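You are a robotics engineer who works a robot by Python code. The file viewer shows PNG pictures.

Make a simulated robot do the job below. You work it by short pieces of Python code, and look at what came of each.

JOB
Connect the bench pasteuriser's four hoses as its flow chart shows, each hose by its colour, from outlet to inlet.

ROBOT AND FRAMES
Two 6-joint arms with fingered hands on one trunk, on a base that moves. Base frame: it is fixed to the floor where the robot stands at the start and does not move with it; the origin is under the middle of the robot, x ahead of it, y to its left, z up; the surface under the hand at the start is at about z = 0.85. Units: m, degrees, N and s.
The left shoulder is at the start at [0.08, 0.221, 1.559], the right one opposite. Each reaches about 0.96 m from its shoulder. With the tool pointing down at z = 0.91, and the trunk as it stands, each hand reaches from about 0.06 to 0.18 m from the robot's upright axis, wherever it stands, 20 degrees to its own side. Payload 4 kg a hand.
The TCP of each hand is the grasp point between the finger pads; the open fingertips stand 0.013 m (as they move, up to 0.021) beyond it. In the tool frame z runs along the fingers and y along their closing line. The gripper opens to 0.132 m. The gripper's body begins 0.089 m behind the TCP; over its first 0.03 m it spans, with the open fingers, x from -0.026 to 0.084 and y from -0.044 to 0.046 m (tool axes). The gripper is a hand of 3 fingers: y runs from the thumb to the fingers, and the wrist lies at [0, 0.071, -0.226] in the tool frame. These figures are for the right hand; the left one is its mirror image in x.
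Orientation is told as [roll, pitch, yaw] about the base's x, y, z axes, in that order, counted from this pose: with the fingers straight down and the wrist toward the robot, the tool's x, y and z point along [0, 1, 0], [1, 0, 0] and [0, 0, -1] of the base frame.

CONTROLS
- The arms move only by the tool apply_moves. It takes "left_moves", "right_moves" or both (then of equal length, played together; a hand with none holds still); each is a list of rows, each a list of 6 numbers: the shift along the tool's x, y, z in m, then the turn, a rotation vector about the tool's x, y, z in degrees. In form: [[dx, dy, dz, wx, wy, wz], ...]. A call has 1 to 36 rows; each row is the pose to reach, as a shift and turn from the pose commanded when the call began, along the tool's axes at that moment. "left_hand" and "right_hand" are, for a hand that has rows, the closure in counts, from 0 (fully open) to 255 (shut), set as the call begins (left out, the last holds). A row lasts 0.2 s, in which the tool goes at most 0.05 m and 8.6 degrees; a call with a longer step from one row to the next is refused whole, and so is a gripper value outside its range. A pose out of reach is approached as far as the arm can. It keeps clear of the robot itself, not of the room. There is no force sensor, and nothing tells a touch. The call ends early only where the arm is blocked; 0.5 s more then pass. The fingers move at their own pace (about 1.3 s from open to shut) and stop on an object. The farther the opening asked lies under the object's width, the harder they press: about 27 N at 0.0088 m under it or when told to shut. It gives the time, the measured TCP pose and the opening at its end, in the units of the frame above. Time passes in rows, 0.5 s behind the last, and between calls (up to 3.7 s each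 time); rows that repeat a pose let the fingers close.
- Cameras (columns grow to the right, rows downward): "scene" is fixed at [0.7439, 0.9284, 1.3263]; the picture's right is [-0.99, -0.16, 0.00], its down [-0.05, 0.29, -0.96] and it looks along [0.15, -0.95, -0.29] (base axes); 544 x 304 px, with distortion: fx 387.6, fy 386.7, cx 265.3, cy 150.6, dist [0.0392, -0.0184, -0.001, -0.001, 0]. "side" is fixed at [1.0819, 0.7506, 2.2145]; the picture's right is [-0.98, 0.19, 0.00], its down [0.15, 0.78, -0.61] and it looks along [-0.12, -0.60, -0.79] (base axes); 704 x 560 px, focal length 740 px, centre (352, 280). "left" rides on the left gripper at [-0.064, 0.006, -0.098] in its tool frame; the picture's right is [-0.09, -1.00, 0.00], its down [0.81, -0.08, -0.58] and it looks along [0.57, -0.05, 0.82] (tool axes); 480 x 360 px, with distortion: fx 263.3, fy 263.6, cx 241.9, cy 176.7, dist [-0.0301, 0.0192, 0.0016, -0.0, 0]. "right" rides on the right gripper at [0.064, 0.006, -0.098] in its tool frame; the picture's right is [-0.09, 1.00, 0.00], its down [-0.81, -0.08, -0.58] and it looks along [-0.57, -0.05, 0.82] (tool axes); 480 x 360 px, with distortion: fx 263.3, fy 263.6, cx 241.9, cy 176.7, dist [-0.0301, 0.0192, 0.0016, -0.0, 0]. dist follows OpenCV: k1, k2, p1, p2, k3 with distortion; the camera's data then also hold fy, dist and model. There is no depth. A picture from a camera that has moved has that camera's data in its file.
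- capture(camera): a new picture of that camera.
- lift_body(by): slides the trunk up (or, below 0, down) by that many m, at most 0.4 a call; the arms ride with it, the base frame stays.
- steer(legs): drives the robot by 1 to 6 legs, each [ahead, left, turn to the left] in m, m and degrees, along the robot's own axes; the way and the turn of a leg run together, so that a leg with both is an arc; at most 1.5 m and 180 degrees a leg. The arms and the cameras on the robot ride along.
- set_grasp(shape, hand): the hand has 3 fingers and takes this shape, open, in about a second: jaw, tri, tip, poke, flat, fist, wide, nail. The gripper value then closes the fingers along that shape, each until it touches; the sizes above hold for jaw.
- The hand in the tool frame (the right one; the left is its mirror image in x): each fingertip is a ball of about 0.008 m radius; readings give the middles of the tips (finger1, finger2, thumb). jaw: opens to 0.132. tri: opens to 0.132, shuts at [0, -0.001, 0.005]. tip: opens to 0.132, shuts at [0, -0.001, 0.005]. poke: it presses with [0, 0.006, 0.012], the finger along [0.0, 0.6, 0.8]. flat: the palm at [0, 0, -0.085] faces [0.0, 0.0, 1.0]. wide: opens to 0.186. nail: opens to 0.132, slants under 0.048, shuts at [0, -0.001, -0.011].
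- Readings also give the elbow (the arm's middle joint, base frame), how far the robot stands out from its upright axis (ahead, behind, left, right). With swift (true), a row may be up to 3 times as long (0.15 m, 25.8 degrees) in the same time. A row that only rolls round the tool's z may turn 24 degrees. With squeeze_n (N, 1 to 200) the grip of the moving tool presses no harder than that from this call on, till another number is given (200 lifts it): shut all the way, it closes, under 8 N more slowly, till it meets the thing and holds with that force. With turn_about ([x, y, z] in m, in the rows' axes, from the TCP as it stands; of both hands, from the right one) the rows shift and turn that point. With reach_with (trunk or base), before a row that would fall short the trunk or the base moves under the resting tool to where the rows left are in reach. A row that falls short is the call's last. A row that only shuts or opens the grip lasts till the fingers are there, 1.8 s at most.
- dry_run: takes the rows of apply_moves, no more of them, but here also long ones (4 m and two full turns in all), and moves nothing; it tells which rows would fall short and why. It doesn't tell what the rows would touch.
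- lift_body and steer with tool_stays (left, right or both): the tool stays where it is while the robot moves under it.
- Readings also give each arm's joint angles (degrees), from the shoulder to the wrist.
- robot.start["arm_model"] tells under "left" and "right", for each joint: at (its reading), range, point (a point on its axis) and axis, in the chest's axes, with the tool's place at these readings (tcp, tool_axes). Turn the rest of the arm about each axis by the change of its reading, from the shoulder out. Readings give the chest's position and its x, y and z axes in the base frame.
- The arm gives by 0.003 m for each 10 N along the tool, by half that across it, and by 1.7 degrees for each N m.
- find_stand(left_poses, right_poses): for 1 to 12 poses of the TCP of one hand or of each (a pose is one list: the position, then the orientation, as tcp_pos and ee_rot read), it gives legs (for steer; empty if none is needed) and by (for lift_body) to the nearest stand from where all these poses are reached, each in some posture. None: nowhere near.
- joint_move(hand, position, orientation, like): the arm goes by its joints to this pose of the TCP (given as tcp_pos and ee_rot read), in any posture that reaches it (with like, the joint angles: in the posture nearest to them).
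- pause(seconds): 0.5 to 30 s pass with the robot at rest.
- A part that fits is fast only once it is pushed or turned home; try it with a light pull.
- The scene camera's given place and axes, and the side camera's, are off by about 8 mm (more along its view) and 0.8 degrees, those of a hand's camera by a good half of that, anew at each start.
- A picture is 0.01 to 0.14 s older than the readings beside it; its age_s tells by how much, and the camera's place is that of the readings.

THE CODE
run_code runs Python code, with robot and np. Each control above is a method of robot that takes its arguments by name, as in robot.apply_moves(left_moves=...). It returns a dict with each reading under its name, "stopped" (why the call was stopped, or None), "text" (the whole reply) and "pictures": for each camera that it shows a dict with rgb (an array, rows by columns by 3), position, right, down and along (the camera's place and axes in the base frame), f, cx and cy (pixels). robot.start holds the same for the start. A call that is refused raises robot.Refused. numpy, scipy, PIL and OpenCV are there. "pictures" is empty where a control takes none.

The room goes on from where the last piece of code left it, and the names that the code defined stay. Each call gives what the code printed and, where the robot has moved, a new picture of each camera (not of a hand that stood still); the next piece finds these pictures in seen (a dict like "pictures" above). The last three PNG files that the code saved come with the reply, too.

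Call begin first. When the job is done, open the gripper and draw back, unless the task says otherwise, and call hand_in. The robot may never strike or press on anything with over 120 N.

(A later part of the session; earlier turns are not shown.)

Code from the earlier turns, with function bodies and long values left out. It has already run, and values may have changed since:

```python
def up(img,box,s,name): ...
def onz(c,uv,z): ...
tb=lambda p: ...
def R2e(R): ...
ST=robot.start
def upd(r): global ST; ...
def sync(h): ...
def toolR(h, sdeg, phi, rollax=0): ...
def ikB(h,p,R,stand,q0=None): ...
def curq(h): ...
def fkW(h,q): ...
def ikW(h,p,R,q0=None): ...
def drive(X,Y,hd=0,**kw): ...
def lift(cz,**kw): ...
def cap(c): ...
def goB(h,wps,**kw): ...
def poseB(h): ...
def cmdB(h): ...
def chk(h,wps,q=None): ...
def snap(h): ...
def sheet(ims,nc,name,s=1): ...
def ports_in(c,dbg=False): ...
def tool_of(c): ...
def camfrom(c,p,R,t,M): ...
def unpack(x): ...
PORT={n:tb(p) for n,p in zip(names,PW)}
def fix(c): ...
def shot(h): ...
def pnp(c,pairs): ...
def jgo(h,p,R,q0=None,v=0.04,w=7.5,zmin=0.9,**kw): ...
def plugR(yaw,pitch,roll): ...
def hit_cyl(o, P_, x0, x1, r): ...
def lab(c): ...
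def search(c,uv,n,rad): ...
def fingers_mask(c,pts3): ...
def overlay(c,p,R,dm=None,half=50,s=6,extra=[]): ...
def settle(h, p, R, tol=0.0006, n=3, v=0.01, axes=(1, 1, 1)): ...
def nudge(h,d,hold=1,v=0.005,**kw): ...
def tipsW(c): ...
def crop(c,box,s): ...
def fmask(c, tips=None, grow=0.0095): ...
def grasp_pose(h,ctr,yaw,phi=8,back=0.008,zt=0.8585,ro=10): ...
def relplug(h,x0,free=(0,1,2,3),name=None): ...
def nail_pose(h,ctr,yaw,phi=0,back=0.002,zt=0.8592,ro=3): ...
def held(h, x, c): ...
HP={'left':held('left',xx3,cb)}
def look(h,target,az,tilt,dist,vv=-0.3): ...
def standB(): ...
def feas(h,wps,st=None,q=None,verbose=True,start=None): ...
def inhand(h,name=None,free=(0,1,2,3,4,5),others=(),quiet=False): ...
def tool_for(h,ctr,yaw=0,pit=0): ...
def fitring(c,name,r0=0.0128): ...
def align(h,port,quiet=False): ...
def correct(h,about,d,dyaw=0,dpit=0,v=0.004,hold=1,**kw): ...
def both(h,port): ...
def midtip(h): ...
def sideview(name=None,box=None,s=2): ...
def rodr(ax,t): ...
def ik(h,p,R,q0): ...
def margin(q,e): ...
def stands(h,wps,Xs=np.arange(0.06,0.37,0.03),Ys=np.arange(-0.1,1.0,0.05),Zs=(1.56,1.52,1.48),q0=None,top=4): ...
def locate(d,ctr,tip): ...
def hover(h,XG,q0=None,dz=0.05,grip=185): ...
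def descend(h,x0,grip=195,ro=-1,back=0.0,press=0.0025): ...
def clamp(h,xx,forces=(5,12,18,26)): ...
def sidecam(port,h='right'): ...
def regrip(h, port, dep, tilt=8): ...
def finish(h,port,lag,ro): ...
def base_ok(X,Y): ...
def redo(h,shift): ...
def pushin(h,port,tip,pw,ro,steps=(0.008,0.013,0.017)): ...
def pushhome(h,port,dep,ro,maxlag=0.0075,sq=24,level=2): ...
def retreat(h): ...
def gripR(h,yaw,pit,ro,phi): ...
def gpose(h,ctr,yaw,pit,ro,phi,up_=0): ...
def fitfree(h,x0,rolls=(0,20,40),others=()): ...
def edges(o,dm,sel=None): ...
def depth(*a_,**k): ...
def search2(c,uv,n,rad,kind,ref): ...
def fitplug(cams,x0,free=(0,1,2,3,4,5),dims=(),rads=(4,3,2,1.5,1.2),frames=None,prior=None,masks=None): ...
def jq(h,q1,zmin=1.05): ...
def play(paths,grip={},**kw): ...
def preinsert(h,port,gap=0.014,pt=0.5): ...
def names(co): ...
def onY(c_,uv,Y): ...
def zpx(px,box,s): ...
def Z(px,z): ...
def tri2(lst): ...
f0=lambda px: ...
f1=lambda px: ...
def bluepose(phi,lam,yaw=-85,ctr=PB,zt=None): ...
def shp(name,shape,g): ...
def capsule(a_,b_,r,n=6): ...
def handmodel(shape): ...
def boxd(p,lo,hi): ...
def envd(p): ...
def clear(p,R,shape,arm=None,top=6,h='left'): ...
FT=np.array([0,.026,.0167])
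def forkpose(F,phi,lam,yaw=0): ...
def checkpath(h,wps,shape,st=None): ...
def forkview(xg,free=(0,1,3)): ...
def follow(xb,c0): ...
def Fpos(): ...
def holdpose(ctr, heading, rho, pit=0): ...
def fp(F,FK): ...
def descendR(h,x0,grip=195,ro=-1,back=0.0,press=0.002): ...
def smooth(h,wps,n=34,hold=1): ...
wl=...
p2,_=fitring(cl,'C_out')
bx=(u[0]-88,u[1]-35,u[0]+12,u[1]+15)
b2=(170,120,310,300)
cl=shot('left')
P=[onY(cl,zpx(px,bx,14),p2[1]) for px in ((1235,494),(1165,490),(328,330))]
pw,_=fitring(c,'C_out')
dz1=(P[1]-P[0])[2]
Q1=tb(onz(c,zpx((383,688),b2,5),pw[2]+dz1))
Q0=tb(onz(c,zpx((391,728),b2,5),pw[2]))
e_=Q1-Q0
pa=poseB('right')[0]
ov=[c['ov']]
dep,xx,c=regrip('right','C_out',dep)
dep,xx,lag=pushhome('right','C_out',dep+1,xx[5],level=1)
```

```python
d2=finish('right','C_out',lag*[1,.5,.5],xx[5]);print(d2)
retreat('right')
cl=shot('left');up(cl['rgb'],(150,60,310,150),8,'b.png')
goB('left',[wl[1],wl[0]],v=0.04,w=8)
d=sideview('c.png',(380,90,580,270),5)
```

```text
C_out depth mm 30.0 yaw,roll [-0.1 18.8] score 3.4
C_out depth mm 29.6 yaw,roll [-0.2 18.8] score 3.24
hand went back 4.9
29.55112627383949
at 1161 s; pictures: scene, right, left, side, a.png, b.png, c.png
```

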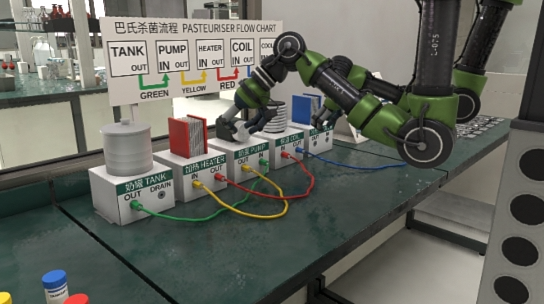

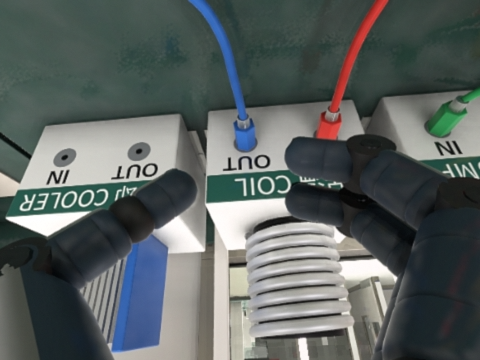

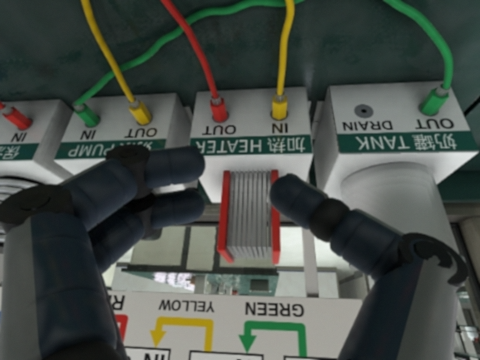

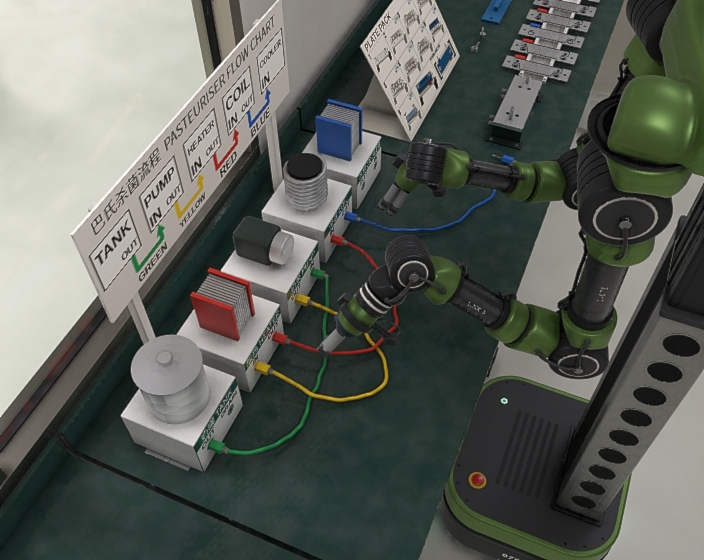

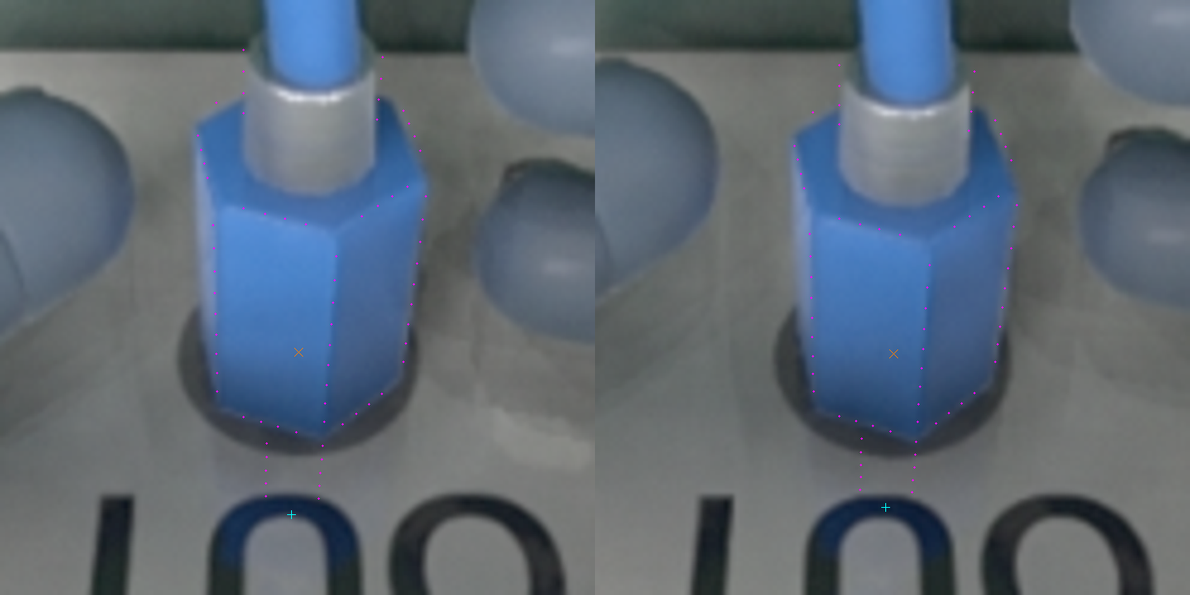

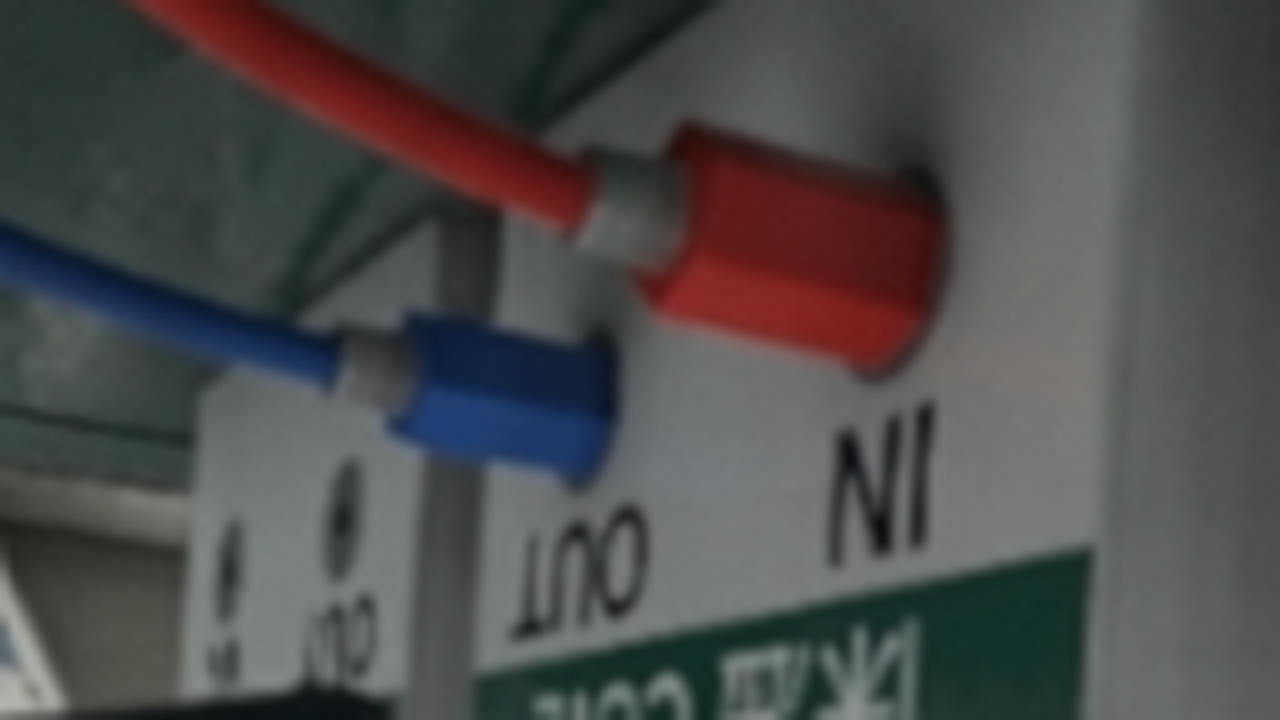

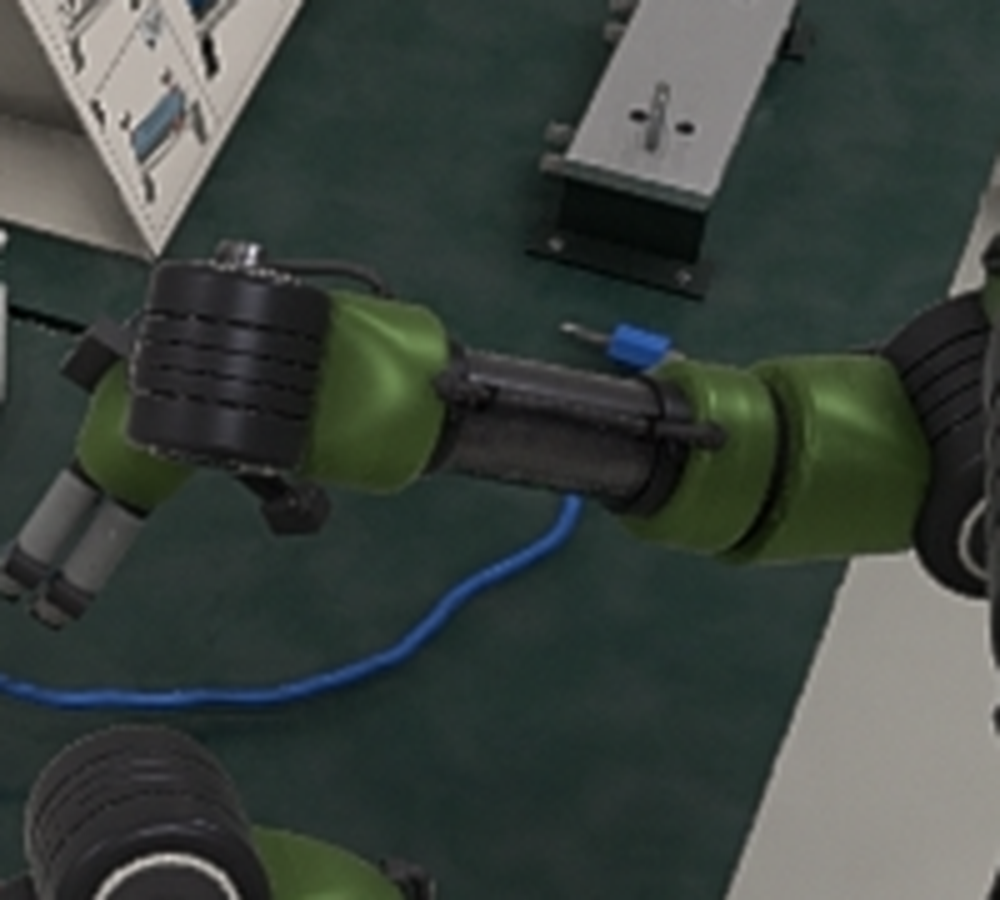

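```python
d=sideview();bc=(380,90,580,270)
XG=locate(d,zpx((640,345),bc,5),zpx((562,327),bc,5));print(XG)
print('foot',[tb(onz(d,zpx(px,bc,5),.852)).round(3) for px in ((528,253),(700,297))],'upright foot',[tb(onz(d,zpx(px,bc,5),.854)).round(3) for px in ((560,228),(697,262))])
for z in (0.9,0.91,0.92,0.93): print(z,[tb(onz(d,zpx(px,bc,5),z)).round(3) for px in ((563,160),(712,196))])
gp,gR=nail_pose('right',XG,XG[3],back=0,ro=-1)
for h_ in ('right','left'):
    gp,gR=nail_pose(h_,XG,XG[3],back=0,ro=-1)
    Ki=PORT['K_in']
    print(h_,stands(h_,[(gp+[0,0,0.08],gR),(gp,gR)],Xs=np.arange(0.0,0.3,0.03),Ys=np.arange(-0.5,0.4,0.05),Zs=(1.57,1.52),q0=[-20,25,0,60,-35,-100,-70],top=5))
    print(h_,stands(h_,[(np.array([0.90,Ki[1],0.89]),toolR(h_,0,0)),(np.array([0.947,Ki[1],0.89]),toolR(h_,0,7))],Xs=np.arange(0.1,0.37,0.03),Ys=np.arange(-0.5,0.4,0.05),Zs=(1.52,1.47,1.42),q0=[-20,25,0,60,-35,-100,-70],top=5))
```

```text
[ 0.6676 -0.2657  0.859   3.8466  0.      0.    ]
foot [array([ 0.745, -0.32 ,  0.852]), array([ 0.649, -0.322,  0.852])] upright foot [array([ 0.734, -0.343,  0.854]), array([ 0.658, -0.346,  0.854])]
0.9 [array([ 0.739, -0.344,  0.9  ]), array([ 0.658, -0.347,  0.9  ])]
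0.91 [array([ 0.737, -0.332,  0.91 ]), array([ 0.657, -0.335,  0.91 ])]
0.92 [array([ 0.735, -0.32 ,  0.92 ]), array([ 0.655, -0.323,  0.92 ])]
0.93 [array([ 0.733, -0.308,  0.93 ]), array([ 0.654, -0.311,  0.93 ])]
right [(11.5, 46.2, 0.27, 0.2, 1.57), (11.5, 38.4, 0.27, 0.2, 1.52), (11.4, 43.3, 0.27, 0.25, 1.57), (11.4, 42.7, 0.27, 0.25, 1.52), (11.3, 45.2, 0.24, 0.2, 1.57)]
right [(11.9, 25.6, 0.34, 0.2, 1.52), (11.9, 19.0, 0.34, 0.2, 1.47), (11.9, 12.8, 0.34, 0.2, 1.42), (11.8, 27.7, 0.31, 0.2, 1.52), (11.8, 20.8, 0.31, 0.2, 1.47)]
left [(6.9, 13.3, 0.15, -0.4, 1.57), (6.8, 15.8, 0.12, -0.4, 1.57), (6.6, 14.5, 0.18, -0.45, 1.57), (6.5, 18.4, 0.12, -0.45, 1.57), (6.5, 16.3, 0.15, -0.45, 1.57)]
left [(-3.5, 1.1, 0.19, -0.35, 1.42)]
at 1161 s; pictures: none, as the robot has not moved
```

```python
drive(0.24,0.2);lift(1.54);print(standB())
gp,gR=nail_pose('right',XG,10,back=0,ro=-1)
W=[(np.array([0.72,-0.05,1.03]),toolR('right',10,10)),(gp+[0,0.02,0.12],gR)]
ok,q=feas('right',W);assert ok
goB('right',W,v=0.035,w=7,hold=1)
c=shot('right');up(c['rgb'],(0,0,480,360),2.5,'a.png')
```

```text
(np.float64(0.23934178215860472), np.float64(0.20325885297605858), np.float64(0.04516820549254419), 1.5382)
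right [0.24 0.2  0.05 1.54] [ 0.72 -0.05  1.03] [  -5.   -3.    0.  114.  -39.  -96. -101.] 0.0 True
right [0.24 0.2  0.05 1.54] [ 0.6676 -0.2459  0.9677] [  25.   -2.    0.  103.  -34.  -77. -124.] 0.0 True
at 1168 s; pictures: scene, right, left, side, a.png
```

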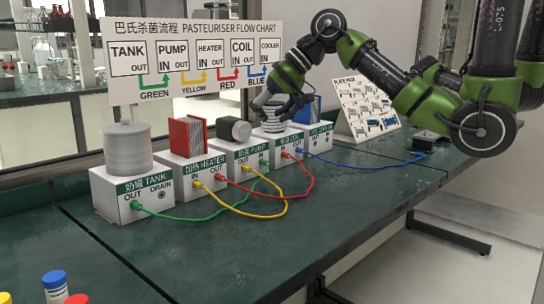

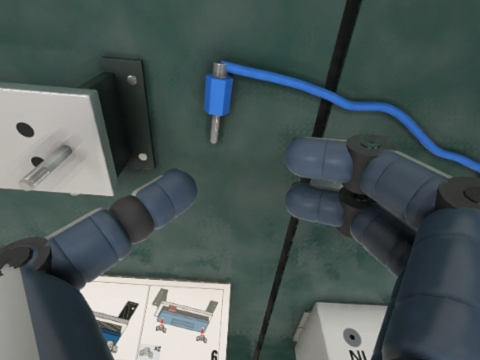

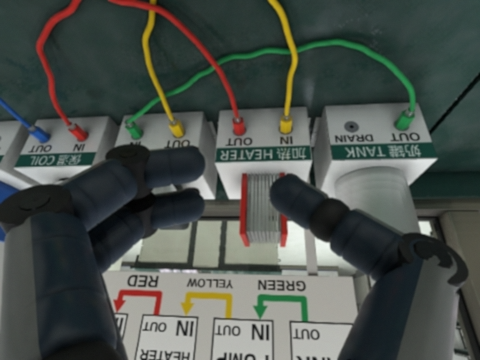

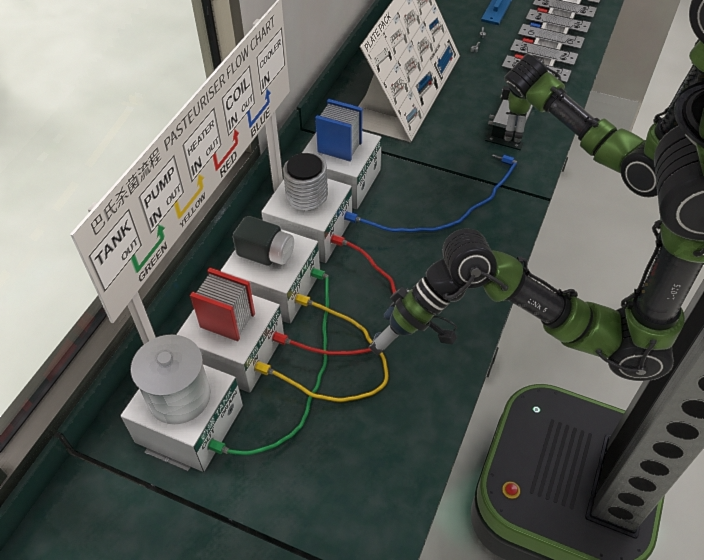

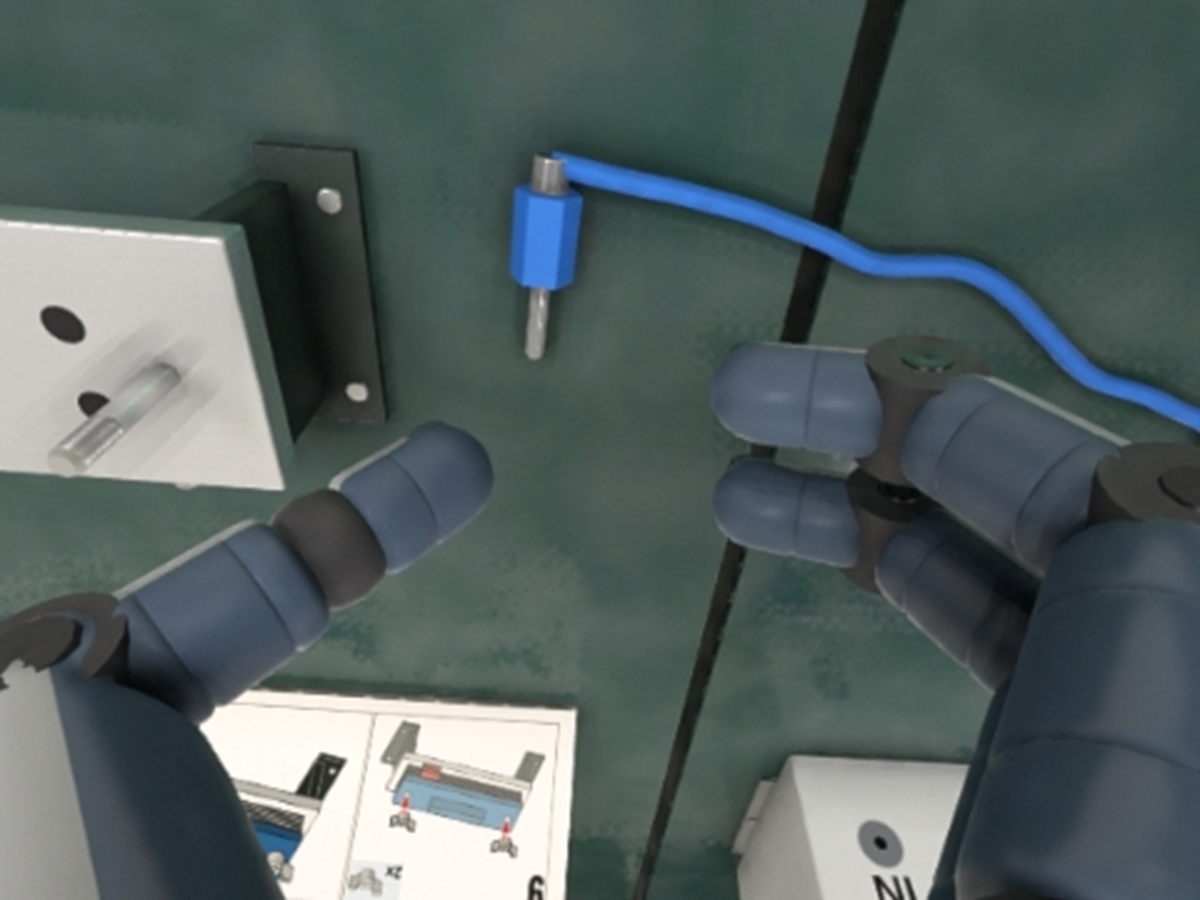

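```python
x0=locate(c,(218.5,96),(213.5,143));xb,dm,e_=fitplug([c],x0,free=(0,1,3));print(x0,xb,e_)
b0=(0,0,480,360)
print('foot',[tb(onz(c,zpx(px,b0,2.5),.852)).round(3) for px in ((355,150),(386,420))],'upright',[tb(onz(c,zpx(px,b0,2.5),.853)).round(3) for px in ((287,182),(326,395))])
print('hose',[tb(onz(c,zpx(px,b0,2.5),.854)).round(3) for px in ((565,168),(700,198),(820,240),(950,266))])
print('top',tri2([(c,zpx((226,238),b0,2.5)),(d,zpx((712,196),bc,5))]),'stud',tri2([(c,zpx((65,460),b0,2.5)),(d,zpx((660,88),bc,5))]))
upd(robot.set_grasp(shape='jaw',hand='right'));upd(robot.set_grasp(shape='flat',hand='right'));sync('right');print(ST['right_fingertips'])
def u2(a_): return np.array([np.cos(np.radians(a_)),np.sin(np.radians(a_)),0])
piv=xb[:3]-u2(xb[3])*0.026
def pusher(hdg,gap,z):
    F=piv+u2(hdg)*0.067+u2(hdg+90)*(0.0105+gap);F[2]=z;R=toolR('right',hdg,0,0);return F-R@FT,R
W=[pusher(xb[3],0.008,0.90),pusher(xb[3],0.008,0.861),pusher(-15,0,0.861),pusher(-36,0,0.861),pusher(-36,0.005,0.90)]
ok,q=feas('right',W);assert ok
goB('right',W[:1],v=0.015,w=5,hold=1);c=shot('right');up(c['rgb'],(0,0,480,360),2.5,'a.png')
```

```text
[ 0.6717 -0.2656  0.859  -3.87    0.      0.    ] [ 0.6699 -0.2664  0.859  -3.2565  0.      0.    ] 0.19467154925130556
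foot [array([ 0.651, -0.326,  0.852]), array([ 0.75 , -0.326,  0.852])] upright [array([ 0.662, -0.348,  0.853]), array([ 0.74 , -0.348,  0.853])]
hose [array([ 0.65 , -0.261,  0.854]), array([ 0.655, -0.219,  0.854]), array([ 0.665, -0.178,  0.854]), array([ 0.669, -0.133,  0.854])]
top (array([ 0.659, -0.339,  0.908]), [[1.2, -3.5], [-0.5, -0.6]]) stud (array([ 0.7  , -0.365,  0.948]), [[3.5, -2.0], [0.0, -0.7]])
[[0.0127, 0.0263, 0.0163], [-0.0115, 0.0265, 0.0158], [0.0, 0.0232, 0.0008]]
right [0.24 0.2  0.05 1.54] [ 0.7104 -0.2762  0.9167] [  26.    9.    0.   82.  -38.  -77. -108.] 0.0 True
right [0.24 0.2  0.05 1.54] [ 0.7104 -0.2762  0.8777] [  26.   10.    0.   74.  -39.  -71. -104.] 0.0 True
right [0.24 0.2  0.05 1.54] [ 0.7047 -0.2972  0.8777] [ 28.  13.   0.  70. -40. -77. -95.] 0.0 True
right [0.24 0.2  0.05 1.54] [ 0.689  -0.3168  0.8777] [ 31.  17.   0.  65. -40. -87. -80.] 0.0 True
right [0.24 0.2  0.05 1.54] [ 0.692  -0.3128  0.9167] [ 30.  15.   0.  73. -40. -93. -85.] 0.0 True
at 1172 s; pictures: scene, right, side, a.png
```

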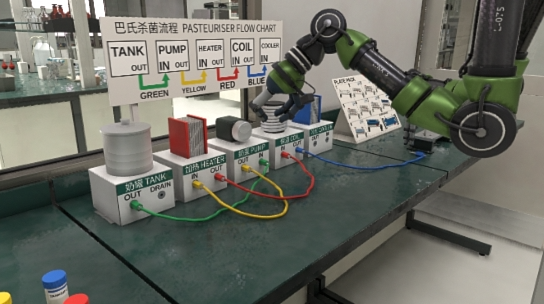

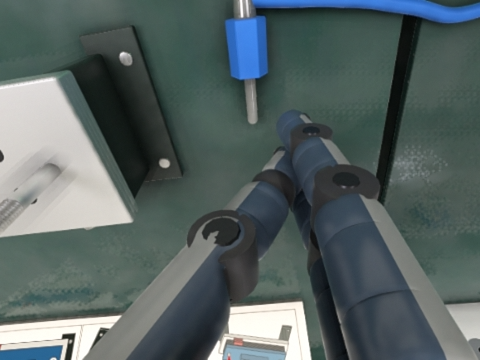

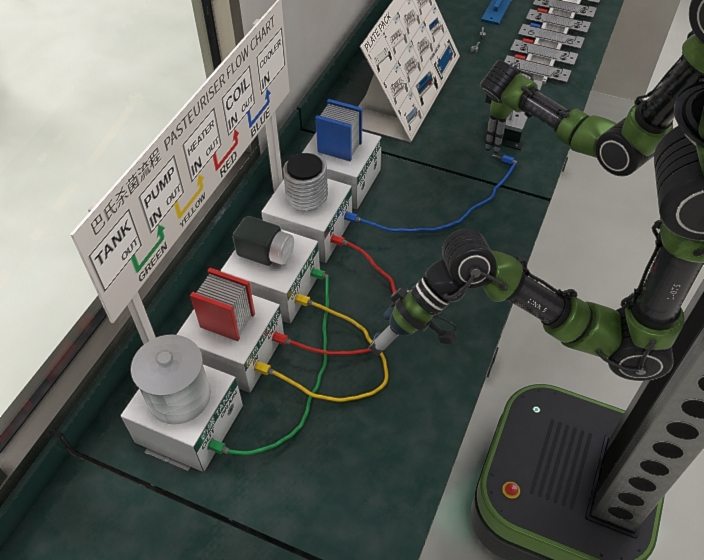

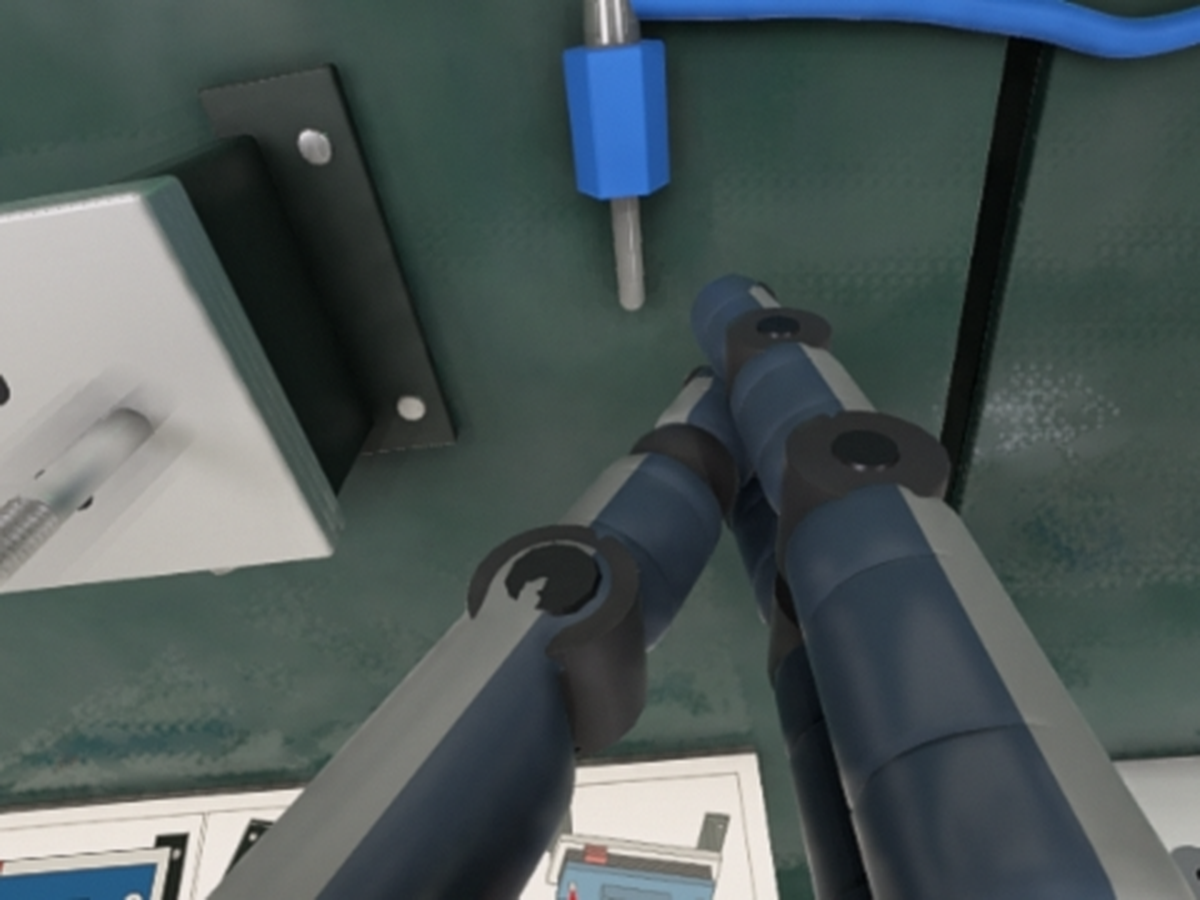

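```python
offc=cmdB('right')[0]-tb(c['p'])
def pusher(hdg,gap,z):
    F=piv+u2(hdg)*0.067+u2(hdg+90)*(0.0105+gap);F[2]=z;R=toolR('right',hdg,0,-12);return F-R@FT+offc,R
W=[pusher(xb[3],0.008,0.89),pusher(xb[3],0.007,0.861),pusher(-15,0,0.861),pusher(-26,0,0.861),pusher(-37,0,0.861)]
print([ (R@np.array([0,0,-1])).round(2) for p,R in W[:1]])
ok,q=feas('right',W);assert ok
goB('right',W[:2],v=0.008,w=4)
goB('right',W[2:],v=0.004,w=3,hold=1);c=shot('right');i1=c['rgb']
goB('right',[pusher(-37,0.005,0.865),pusher(-37,0.012,0.93)],v=0.012,w=4,hold=1);c=shot('right');sheet([i1,c['rgb']],2,'a.png',1.8)
```

```text
[array([0.01, 0.21, 0.98])]
right [0.24 0.2  0.05 1.54] [ 0.711  -0.2712  0.9118] [ 19.   7.   0.  81. -51. -76. -98.] 0.0 True
right [0.24 0.2  0.05 1.54] [ 0.711  -0.2722  0.8828] [ 19.   8.   0.  75. -53. -73. -94.] 0.0 True
right [0.24 0.2  0.05 1.54] [ 0.7061 -0.2924  0.8828] [ 21.  12.   0.  69. -53. -80. -87.] 0.0 True
right [0.24 0.2  0.05 1.54] [ 0.6995 -0.3036  0.8828] [ 23.  16.   0.  64. -52. -86. -80.] 0.0 True
right [0.24 0.2  0.05 1.54] [ 0.691  -0.3134  0.8828] [ 25.  19.   0.  59. -50. -92. -73.] 0.0 True
at 1180 s; pictures: scene, right, side, a.png
```

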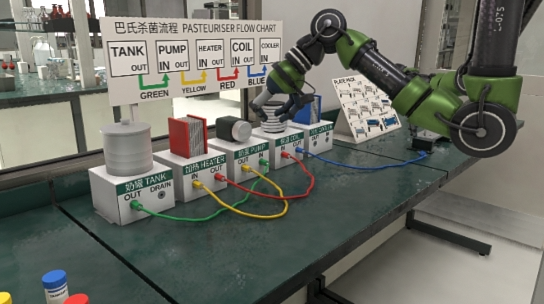

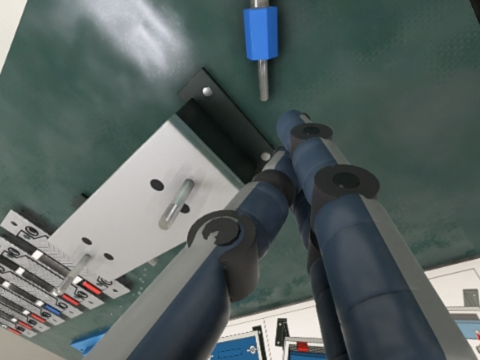

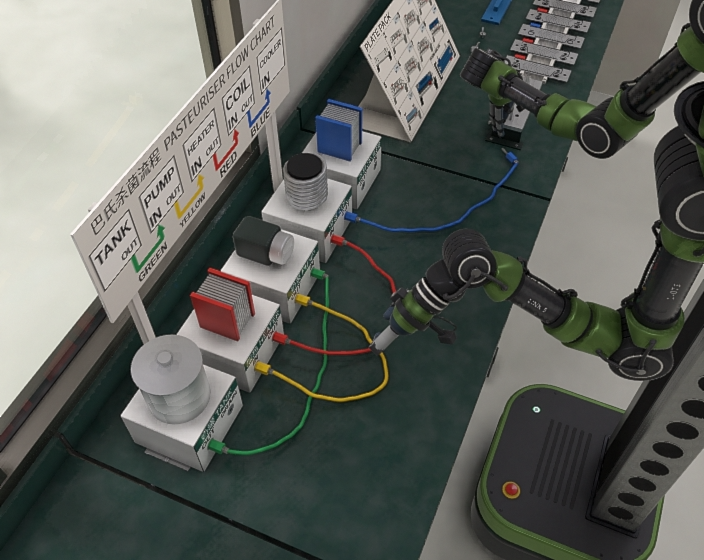

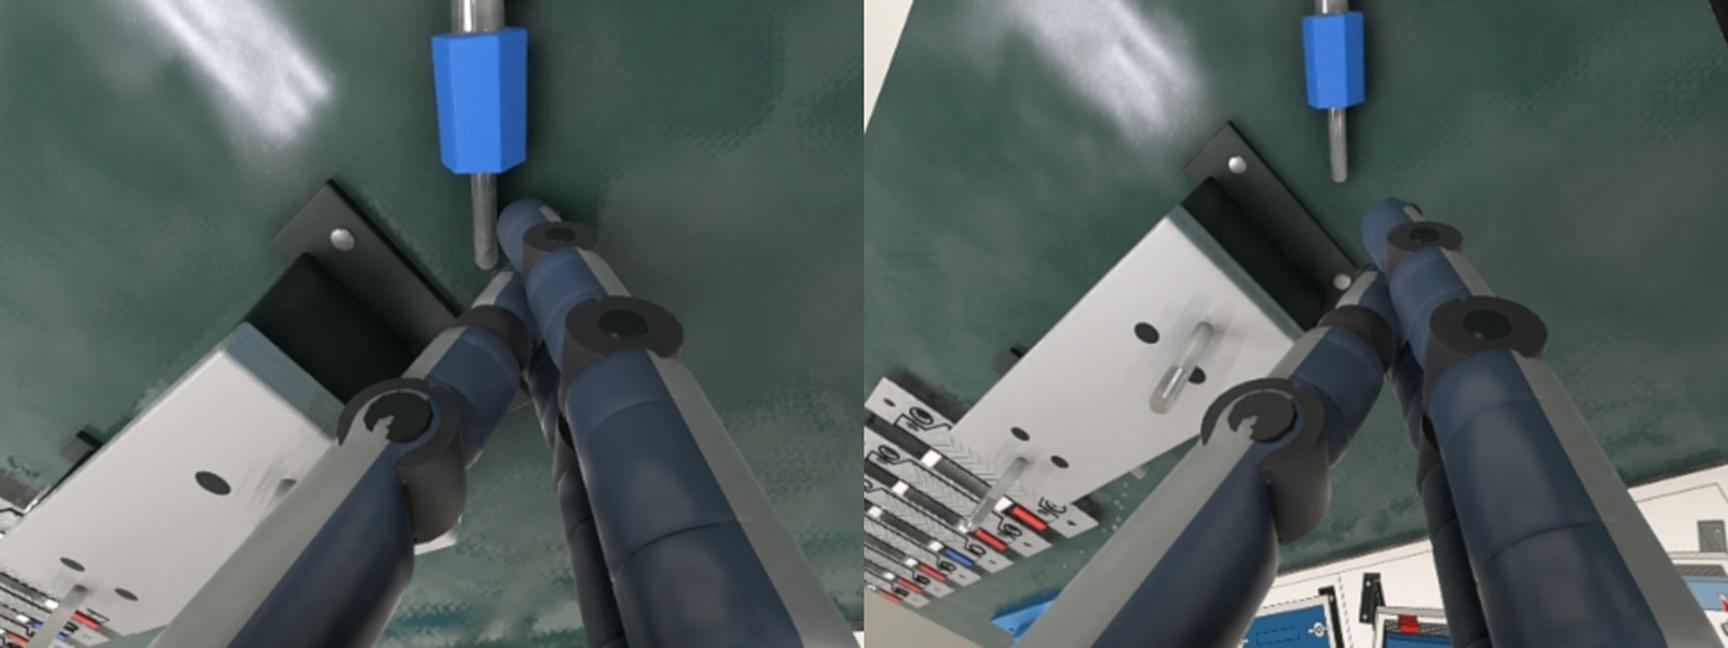

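```python
x0=locate(c,(260.5,33),(264,100));xb,dm,e_=fitplug([c],x0,free=(0,1,3));print(x0,xb,e_)
gp,gR=nail_pose('right',xb,xb[3],back=0,ro=-1)
W=[(gp+[0,0.02,0.14],gR)];ok,q=feas('right',W+[(gp+[0,0,0.06],gR),(gp,gR)]);assert ok
goB('right',W,v=0.02,w=5)
upd(robot.set_grasp(shape='jaw',hand='right'));upd(robot.set_grasp(shape='nail',hand='right'));sync('right')
nudge('right',[0,0,0],hold=7,right_hand=190,squeeze_n=30)
def clampclear(p,R):
    o={}
    for k,v in handmodel('nail').items():
        for a_,r in v:
            P_=p+R@(a_*[-1,1,1]);o[k]=min(o.get(k,9),min(boxd(P_,(.655,-.6,.85),(.745,-.337,.91)),boxd(P_,(.69,-.40,.9),(.71,-.36,.955)),boxd(P_,(.649,-.35,.85),(.752,-.324,.856)))-r)
    return {k:round(v*1000) for k,v in o.items()}
print(clampclear(gp,gR),clampclear(gp+[0,0,.03],gR),clampclear(gp+[0,0,.06],gR))
goB('right',[(gp+[0,0,0.06],gR)],v=0.015,hold=1)
xx,c=relplug('right',xb,free=(0,1,3));sheet([c['ov']],1,'a.png',1)
```

```text
[  0.6623  -0.2784   0.859  -36.5486   0.       0.    ] [  0.6623  -0.2782   0.859  -36.841    0.       0.    ] 0.2601361111056233
right [0.24 0.2  0.05 1.54] [ 0.6622 -0.2584  0.9877] [  25.    7.    0.   96.  -42. -107.  -90.] 0.0 True
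right [0.24 0.2  0.05 1.54] [ 0.6622 -0.2784  0.9077] [ 28.   9.   0.  80. -41. -96. -82.] 0.0 True
right [0.24 0.2  0.05 1.54] [ 0.6622 -0.2784  0.8477] [ 28.  11.   0.  67. -40. -87. -75.] 0.0 True
{'fing': 51, 'thumb': 14, 'palm': 36, 'wrist': 128, 'cam': 90} {'fing': 60, 'thumb': 21, 'palm': 55, 'wrist': 148, 'cam': 109} {'fing': 65, 'thumb': 29, 'palm': 70, 'wrist': 171, 'cam': 126}
plug [  0.6616  -0.2784   0.859  -36.7958   0.       0.    ] 0.32 tips [[-11.3, 26.8, 58.0], [13.3, 26.4, 59.9], [1.1, -24.8, 61.4]] open 0.0342
at 1189 s; pictures: scene, right, side, a.png
```

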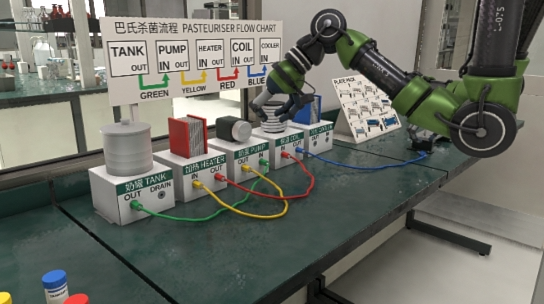

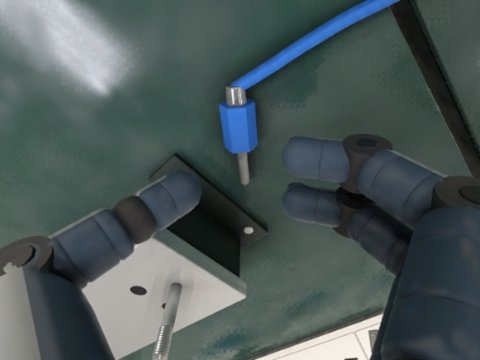

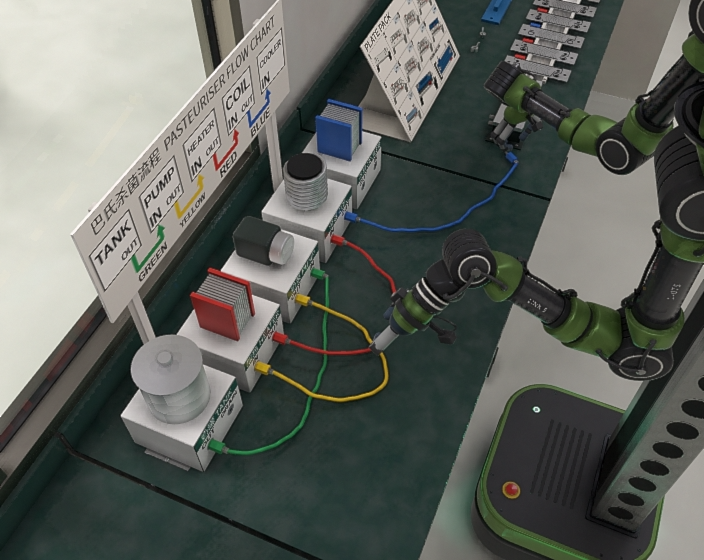

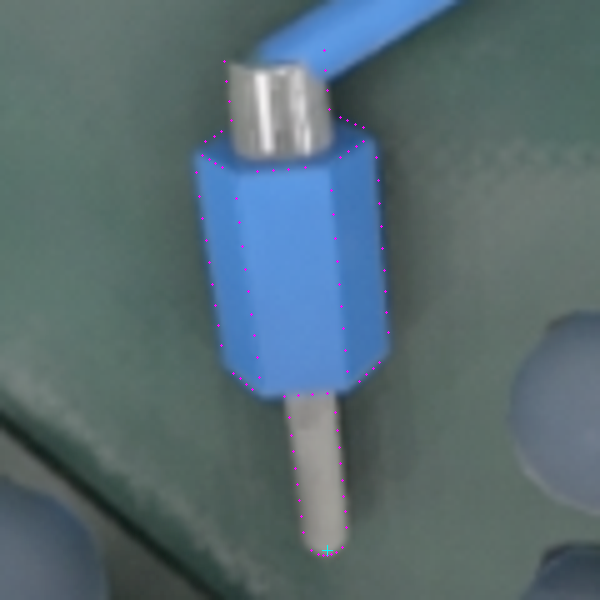

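```python
xx,c=descend('right',xx,back=0.0005);sheet([c['ov']],1,'a.png',1);print((cmdB('right')[0]-poseB('right')[0])*1000)
```

```text
plug [  0.6616  -0.2784   0.859  -36.8497   0.       0.    ] 0.31 tips [[-11.4, 26.8, 58.0], [13.2, 26.4, 59.9], [1.0, -24.8, 61.4]] open 0.0342
plug [  0.6617  -0.2789   0.8585 -36.7229   0.       0.    ] 0.38 tips [[-14.1, 24.9, 15.0], [10.1, 25.4, 15.1], [-0.7, -23.3, 16.3]] open 0.0314
corr [  0.1  -1.5 -15.8] -0.2
plug [  0.6615  -0.2786   0.8583 -36.6544   0.       0.    ] 0.4 tips [[-10.6, 23.7, -0.8], [13.6, 24.0, -0.6], [2.0, -24.4, 1.6]] open 0.0321
[-1.4647 -0.2908 -3.6128]
at 1193 s; pictures: scene, right, side, a.png
```

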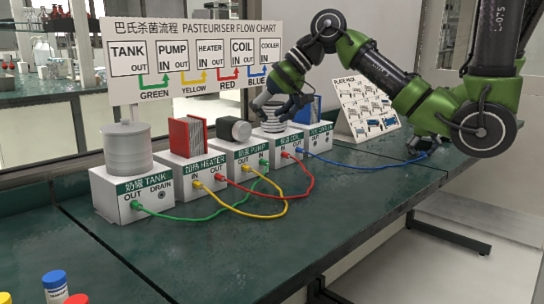

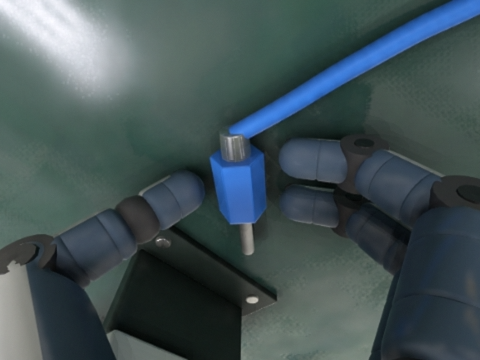

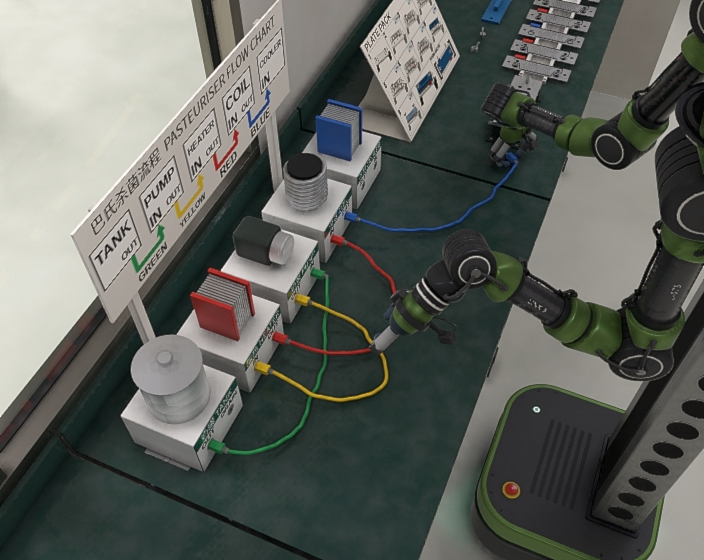

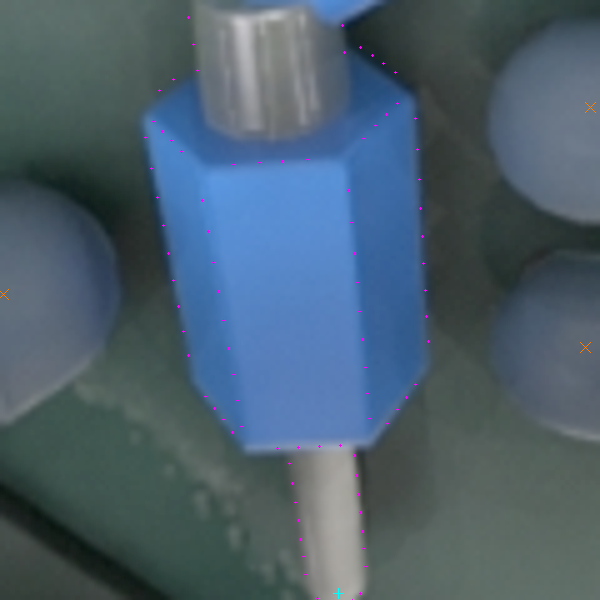

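```python
s=u2(xx[3])
nudge('right',[0,0,0.004],hold=0);nudge('right',-s*0.0015,hold=0);nudge('right',[0,0,-0.0035],v=0.003,hold=1)
xx,c=relplug('right',xx,free=(0,1,2,3))
xx,c=clamp('right',xx)
```

```text
plug [  0.6613  -0.278    0.8591 -36.7443   0.       0.    ] 0.45 tips [[-12.5, 22.4, -0.4], [11.5, 23.8, -0.5], [-0.7, -24.9, 2.0]] open 0.0316
plug [  0.6615  -0.2795   0.8582 -37.2798   0.       0.    ] 0.34 tips [[-10.7, 17.1, -0.3], [13.0, 16.0, 0.5], [0.3, -16.8, 2.2]] open 0.0181
plug [  0.662   -0.2784   0.8633 -38.2429  -0.5425   4.9556] 0.33 tips [[-11.9, 16.6, 1.6], [11.8, 15.8, 2.1], [-0.0, -18.4, 4.0]] open 0.017
plug [  0.6621  -0.2781   0.8647 -38.0359  -1.5478   7.215 ] 0.3 tips [[-13.1, 14.5, 0.2], [11.9, 15.4, 0.4], [-0.8, -16.2, 2.2]] open 0.0174
plug [  0.6625  -0.2787   0.8642 -37.8912  -1.5911  10.1157] 0.33 tips [[-12.9, 15.5, 1.8], [10.6, 14.2, 1.4], [-1.5, -16.0, 2.7]] open 0.0165
plug [  0.6629  -0.2787   0.8641 -37.9006  -1.1355  10.1118] 0.31 tips [[-13.2, 13.8, 2.3], [10.3, 14.0, 1.6], [-1.3, -16.2, 3.9]] open 0.016
at 1207 s; pictures: scene, right, side, a.png
```

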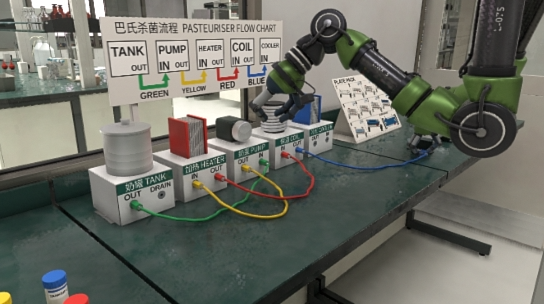

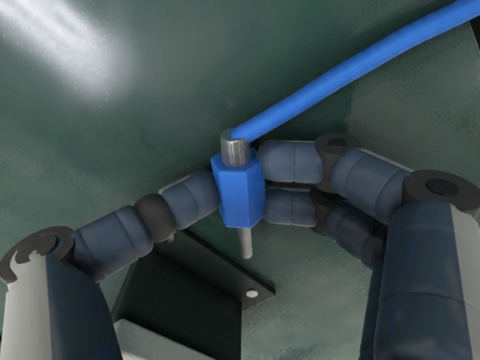

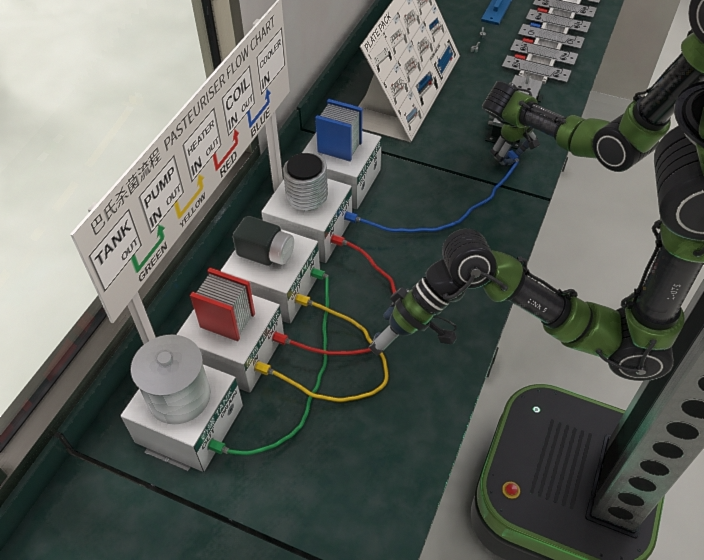

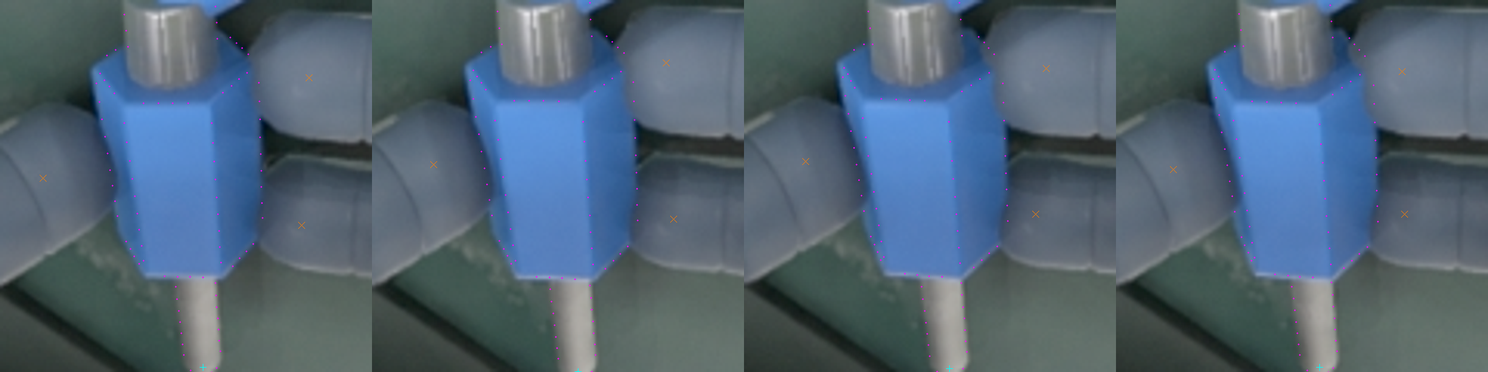

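```python
h='right';Ki=PORT['K_in']
W=[tool_for(h,ctr,yw,-1) for ctr,yw in (((0.662,-0.262,0.885),-38),((0.675,-0.225,0.91),-38),((0.73,-0.165,0.915),-28),((0.79,-0.11,0.915),-12))]
ok,q=feas(h,W);assert ok;print([clampclear(p,R)['thumb'] for p,R in W])
goB(h,W,v=0.012,w=4,hold=1)
HPs=[]
xx,c=inhand(h);HPs.append(HP[h]);ov=[c['ov']]
W=[tool_for(h,(0.83,Ki[1],0.91),0,0)]
ok,q=feas(h,W);assert ok
goB(h,W,v=0.012,w=4,hold=1)
xx,c=inhand(h);HPs.append(HP[h]);ov.append(c['ov']);sheet(ov,2,'a.png',.8);print(R2e(poseB(h)[1]))
W=[tool_for(h,(0.89,Ki[1],0.905),0,0),tool_for(h,(0.95,Ki[1],0.90),0,0)]
for st in [(0.24,0.2,0,1.50),(0.28,0.2,0,1.50),(0.31,0.2,0,1.50),(0.28,0.2,0,1.46)]:
    q,e=ikB(h,*cmdB(h),st,curq(h));print(q.round(0),e);feas(h,W,st,q)
```

```text
right [0.24 0.2  0.05 1.54] [ 0.661  -0.2615  0.875 ] [ 26.   8.   0.  76. -40. -93. -77.] 0.0 True
right [0.24 0.2  0.05 1.54] [ 0.674  -0.2245  0.9   ] [  20.    7.    0.   81.  -40. -100.  -76.] 0.0 True
right [0.24 0.2  0.05 1.54] [ 0.7289 -0.1647  0.905 ] [  10.   11.    0.   77.  -40. -100.  -76.] 0.0 True
right [0.24 0.2  0.05 1.54] [ 0.7888 -0.11    0.905 ] [  2.  17.   0.  69. -41. -93. -80.] 0.0 True
[29, 60, 110, 160]
plug [  0.7929  -0.1082   0.9168 -12.2391  -0.7084   9.3663] 0.34 tips [[-13.2, 13.9, 2.0], [10.3, 14.2, 1.5], [-1.3, -16.0, 4.0]] open 0.0159
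right [0.24 0.2  0.05 1.54] [ 0.8288 -0.0702  0.9   ] [ -3.  22.   0.  60. -42. -86. -84.] 0.0 True
plug [ 0.8313 -0.0676  0.9131 -0.2928 -0.3809  9.3588] 0.34 tips [[-13.0, 13.9, 1.7], [10.5, 14.1, 1.2], [-1.0, -16.1, 3.7]] open 0.0159
[ 0.1     1.6    90.4452]
[ -3.  21.   0.  69. -42. -92. -88.] 0.0146179665062083
right [0.24 0.2  0.   1.5 ] [ 0.889  -0.0702  0.8947] [ -3.  33.   0.  47. -42. -85. -83.] 0.0 True
right [0.24 0.2  0.   1.5 ] [ 0.949  -0.0702  0.8897] [ -3.  58.   0.  12. -43. -68. -69.] 37.3 False
[ -3.  14.   0.  79. -42. -94. -90.] 0.00014755234283988564
right [0.28 0.2  0.   1.5 ] [ 0.889  -0.0702  0.8947] [ -3.  25.   0.  62. -42. -89. -86.] 0.0 True
right [0.28 0.2  0.   1.5 ] [ 0.949  -0.0702  0.8897] [ -3.  40.   0.  35. -42. -81. -79.] 0.0 True
[ -4.   9.   0.  85. -42. -95. -91.] 3.087217358789927e-05
right [0.31 0.2  0.   1.5 ] [ 0.889  -0.0702  0.8947] [ -3.  19.   0.  70. -42. -92. -88.] 0.0 True
right [0.31 0.2  0.   1.5 ] [ 0.949  -0.0702  0.8897] [ -3.  31.   0.  50. -42. -85. -83.] 0.0 True
[ -3.  14.   0.  85. -42. -99. -95.] 6.944306036752605e-05
right [0.28 0.2  0.   1.46] [ 0.889  -0.0702  0.8947] [ -3.  24.   0.  70. -42. -95. -91.] 0.0 True
right [0.28 0.2  0.   1.46] [ 0.949  -0.0702  0.8897] [ -3.  36.   0.  48. -42. -88. -85.] 0.0 True
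at 1214 s; pictures: scene, right, side, a.png
```

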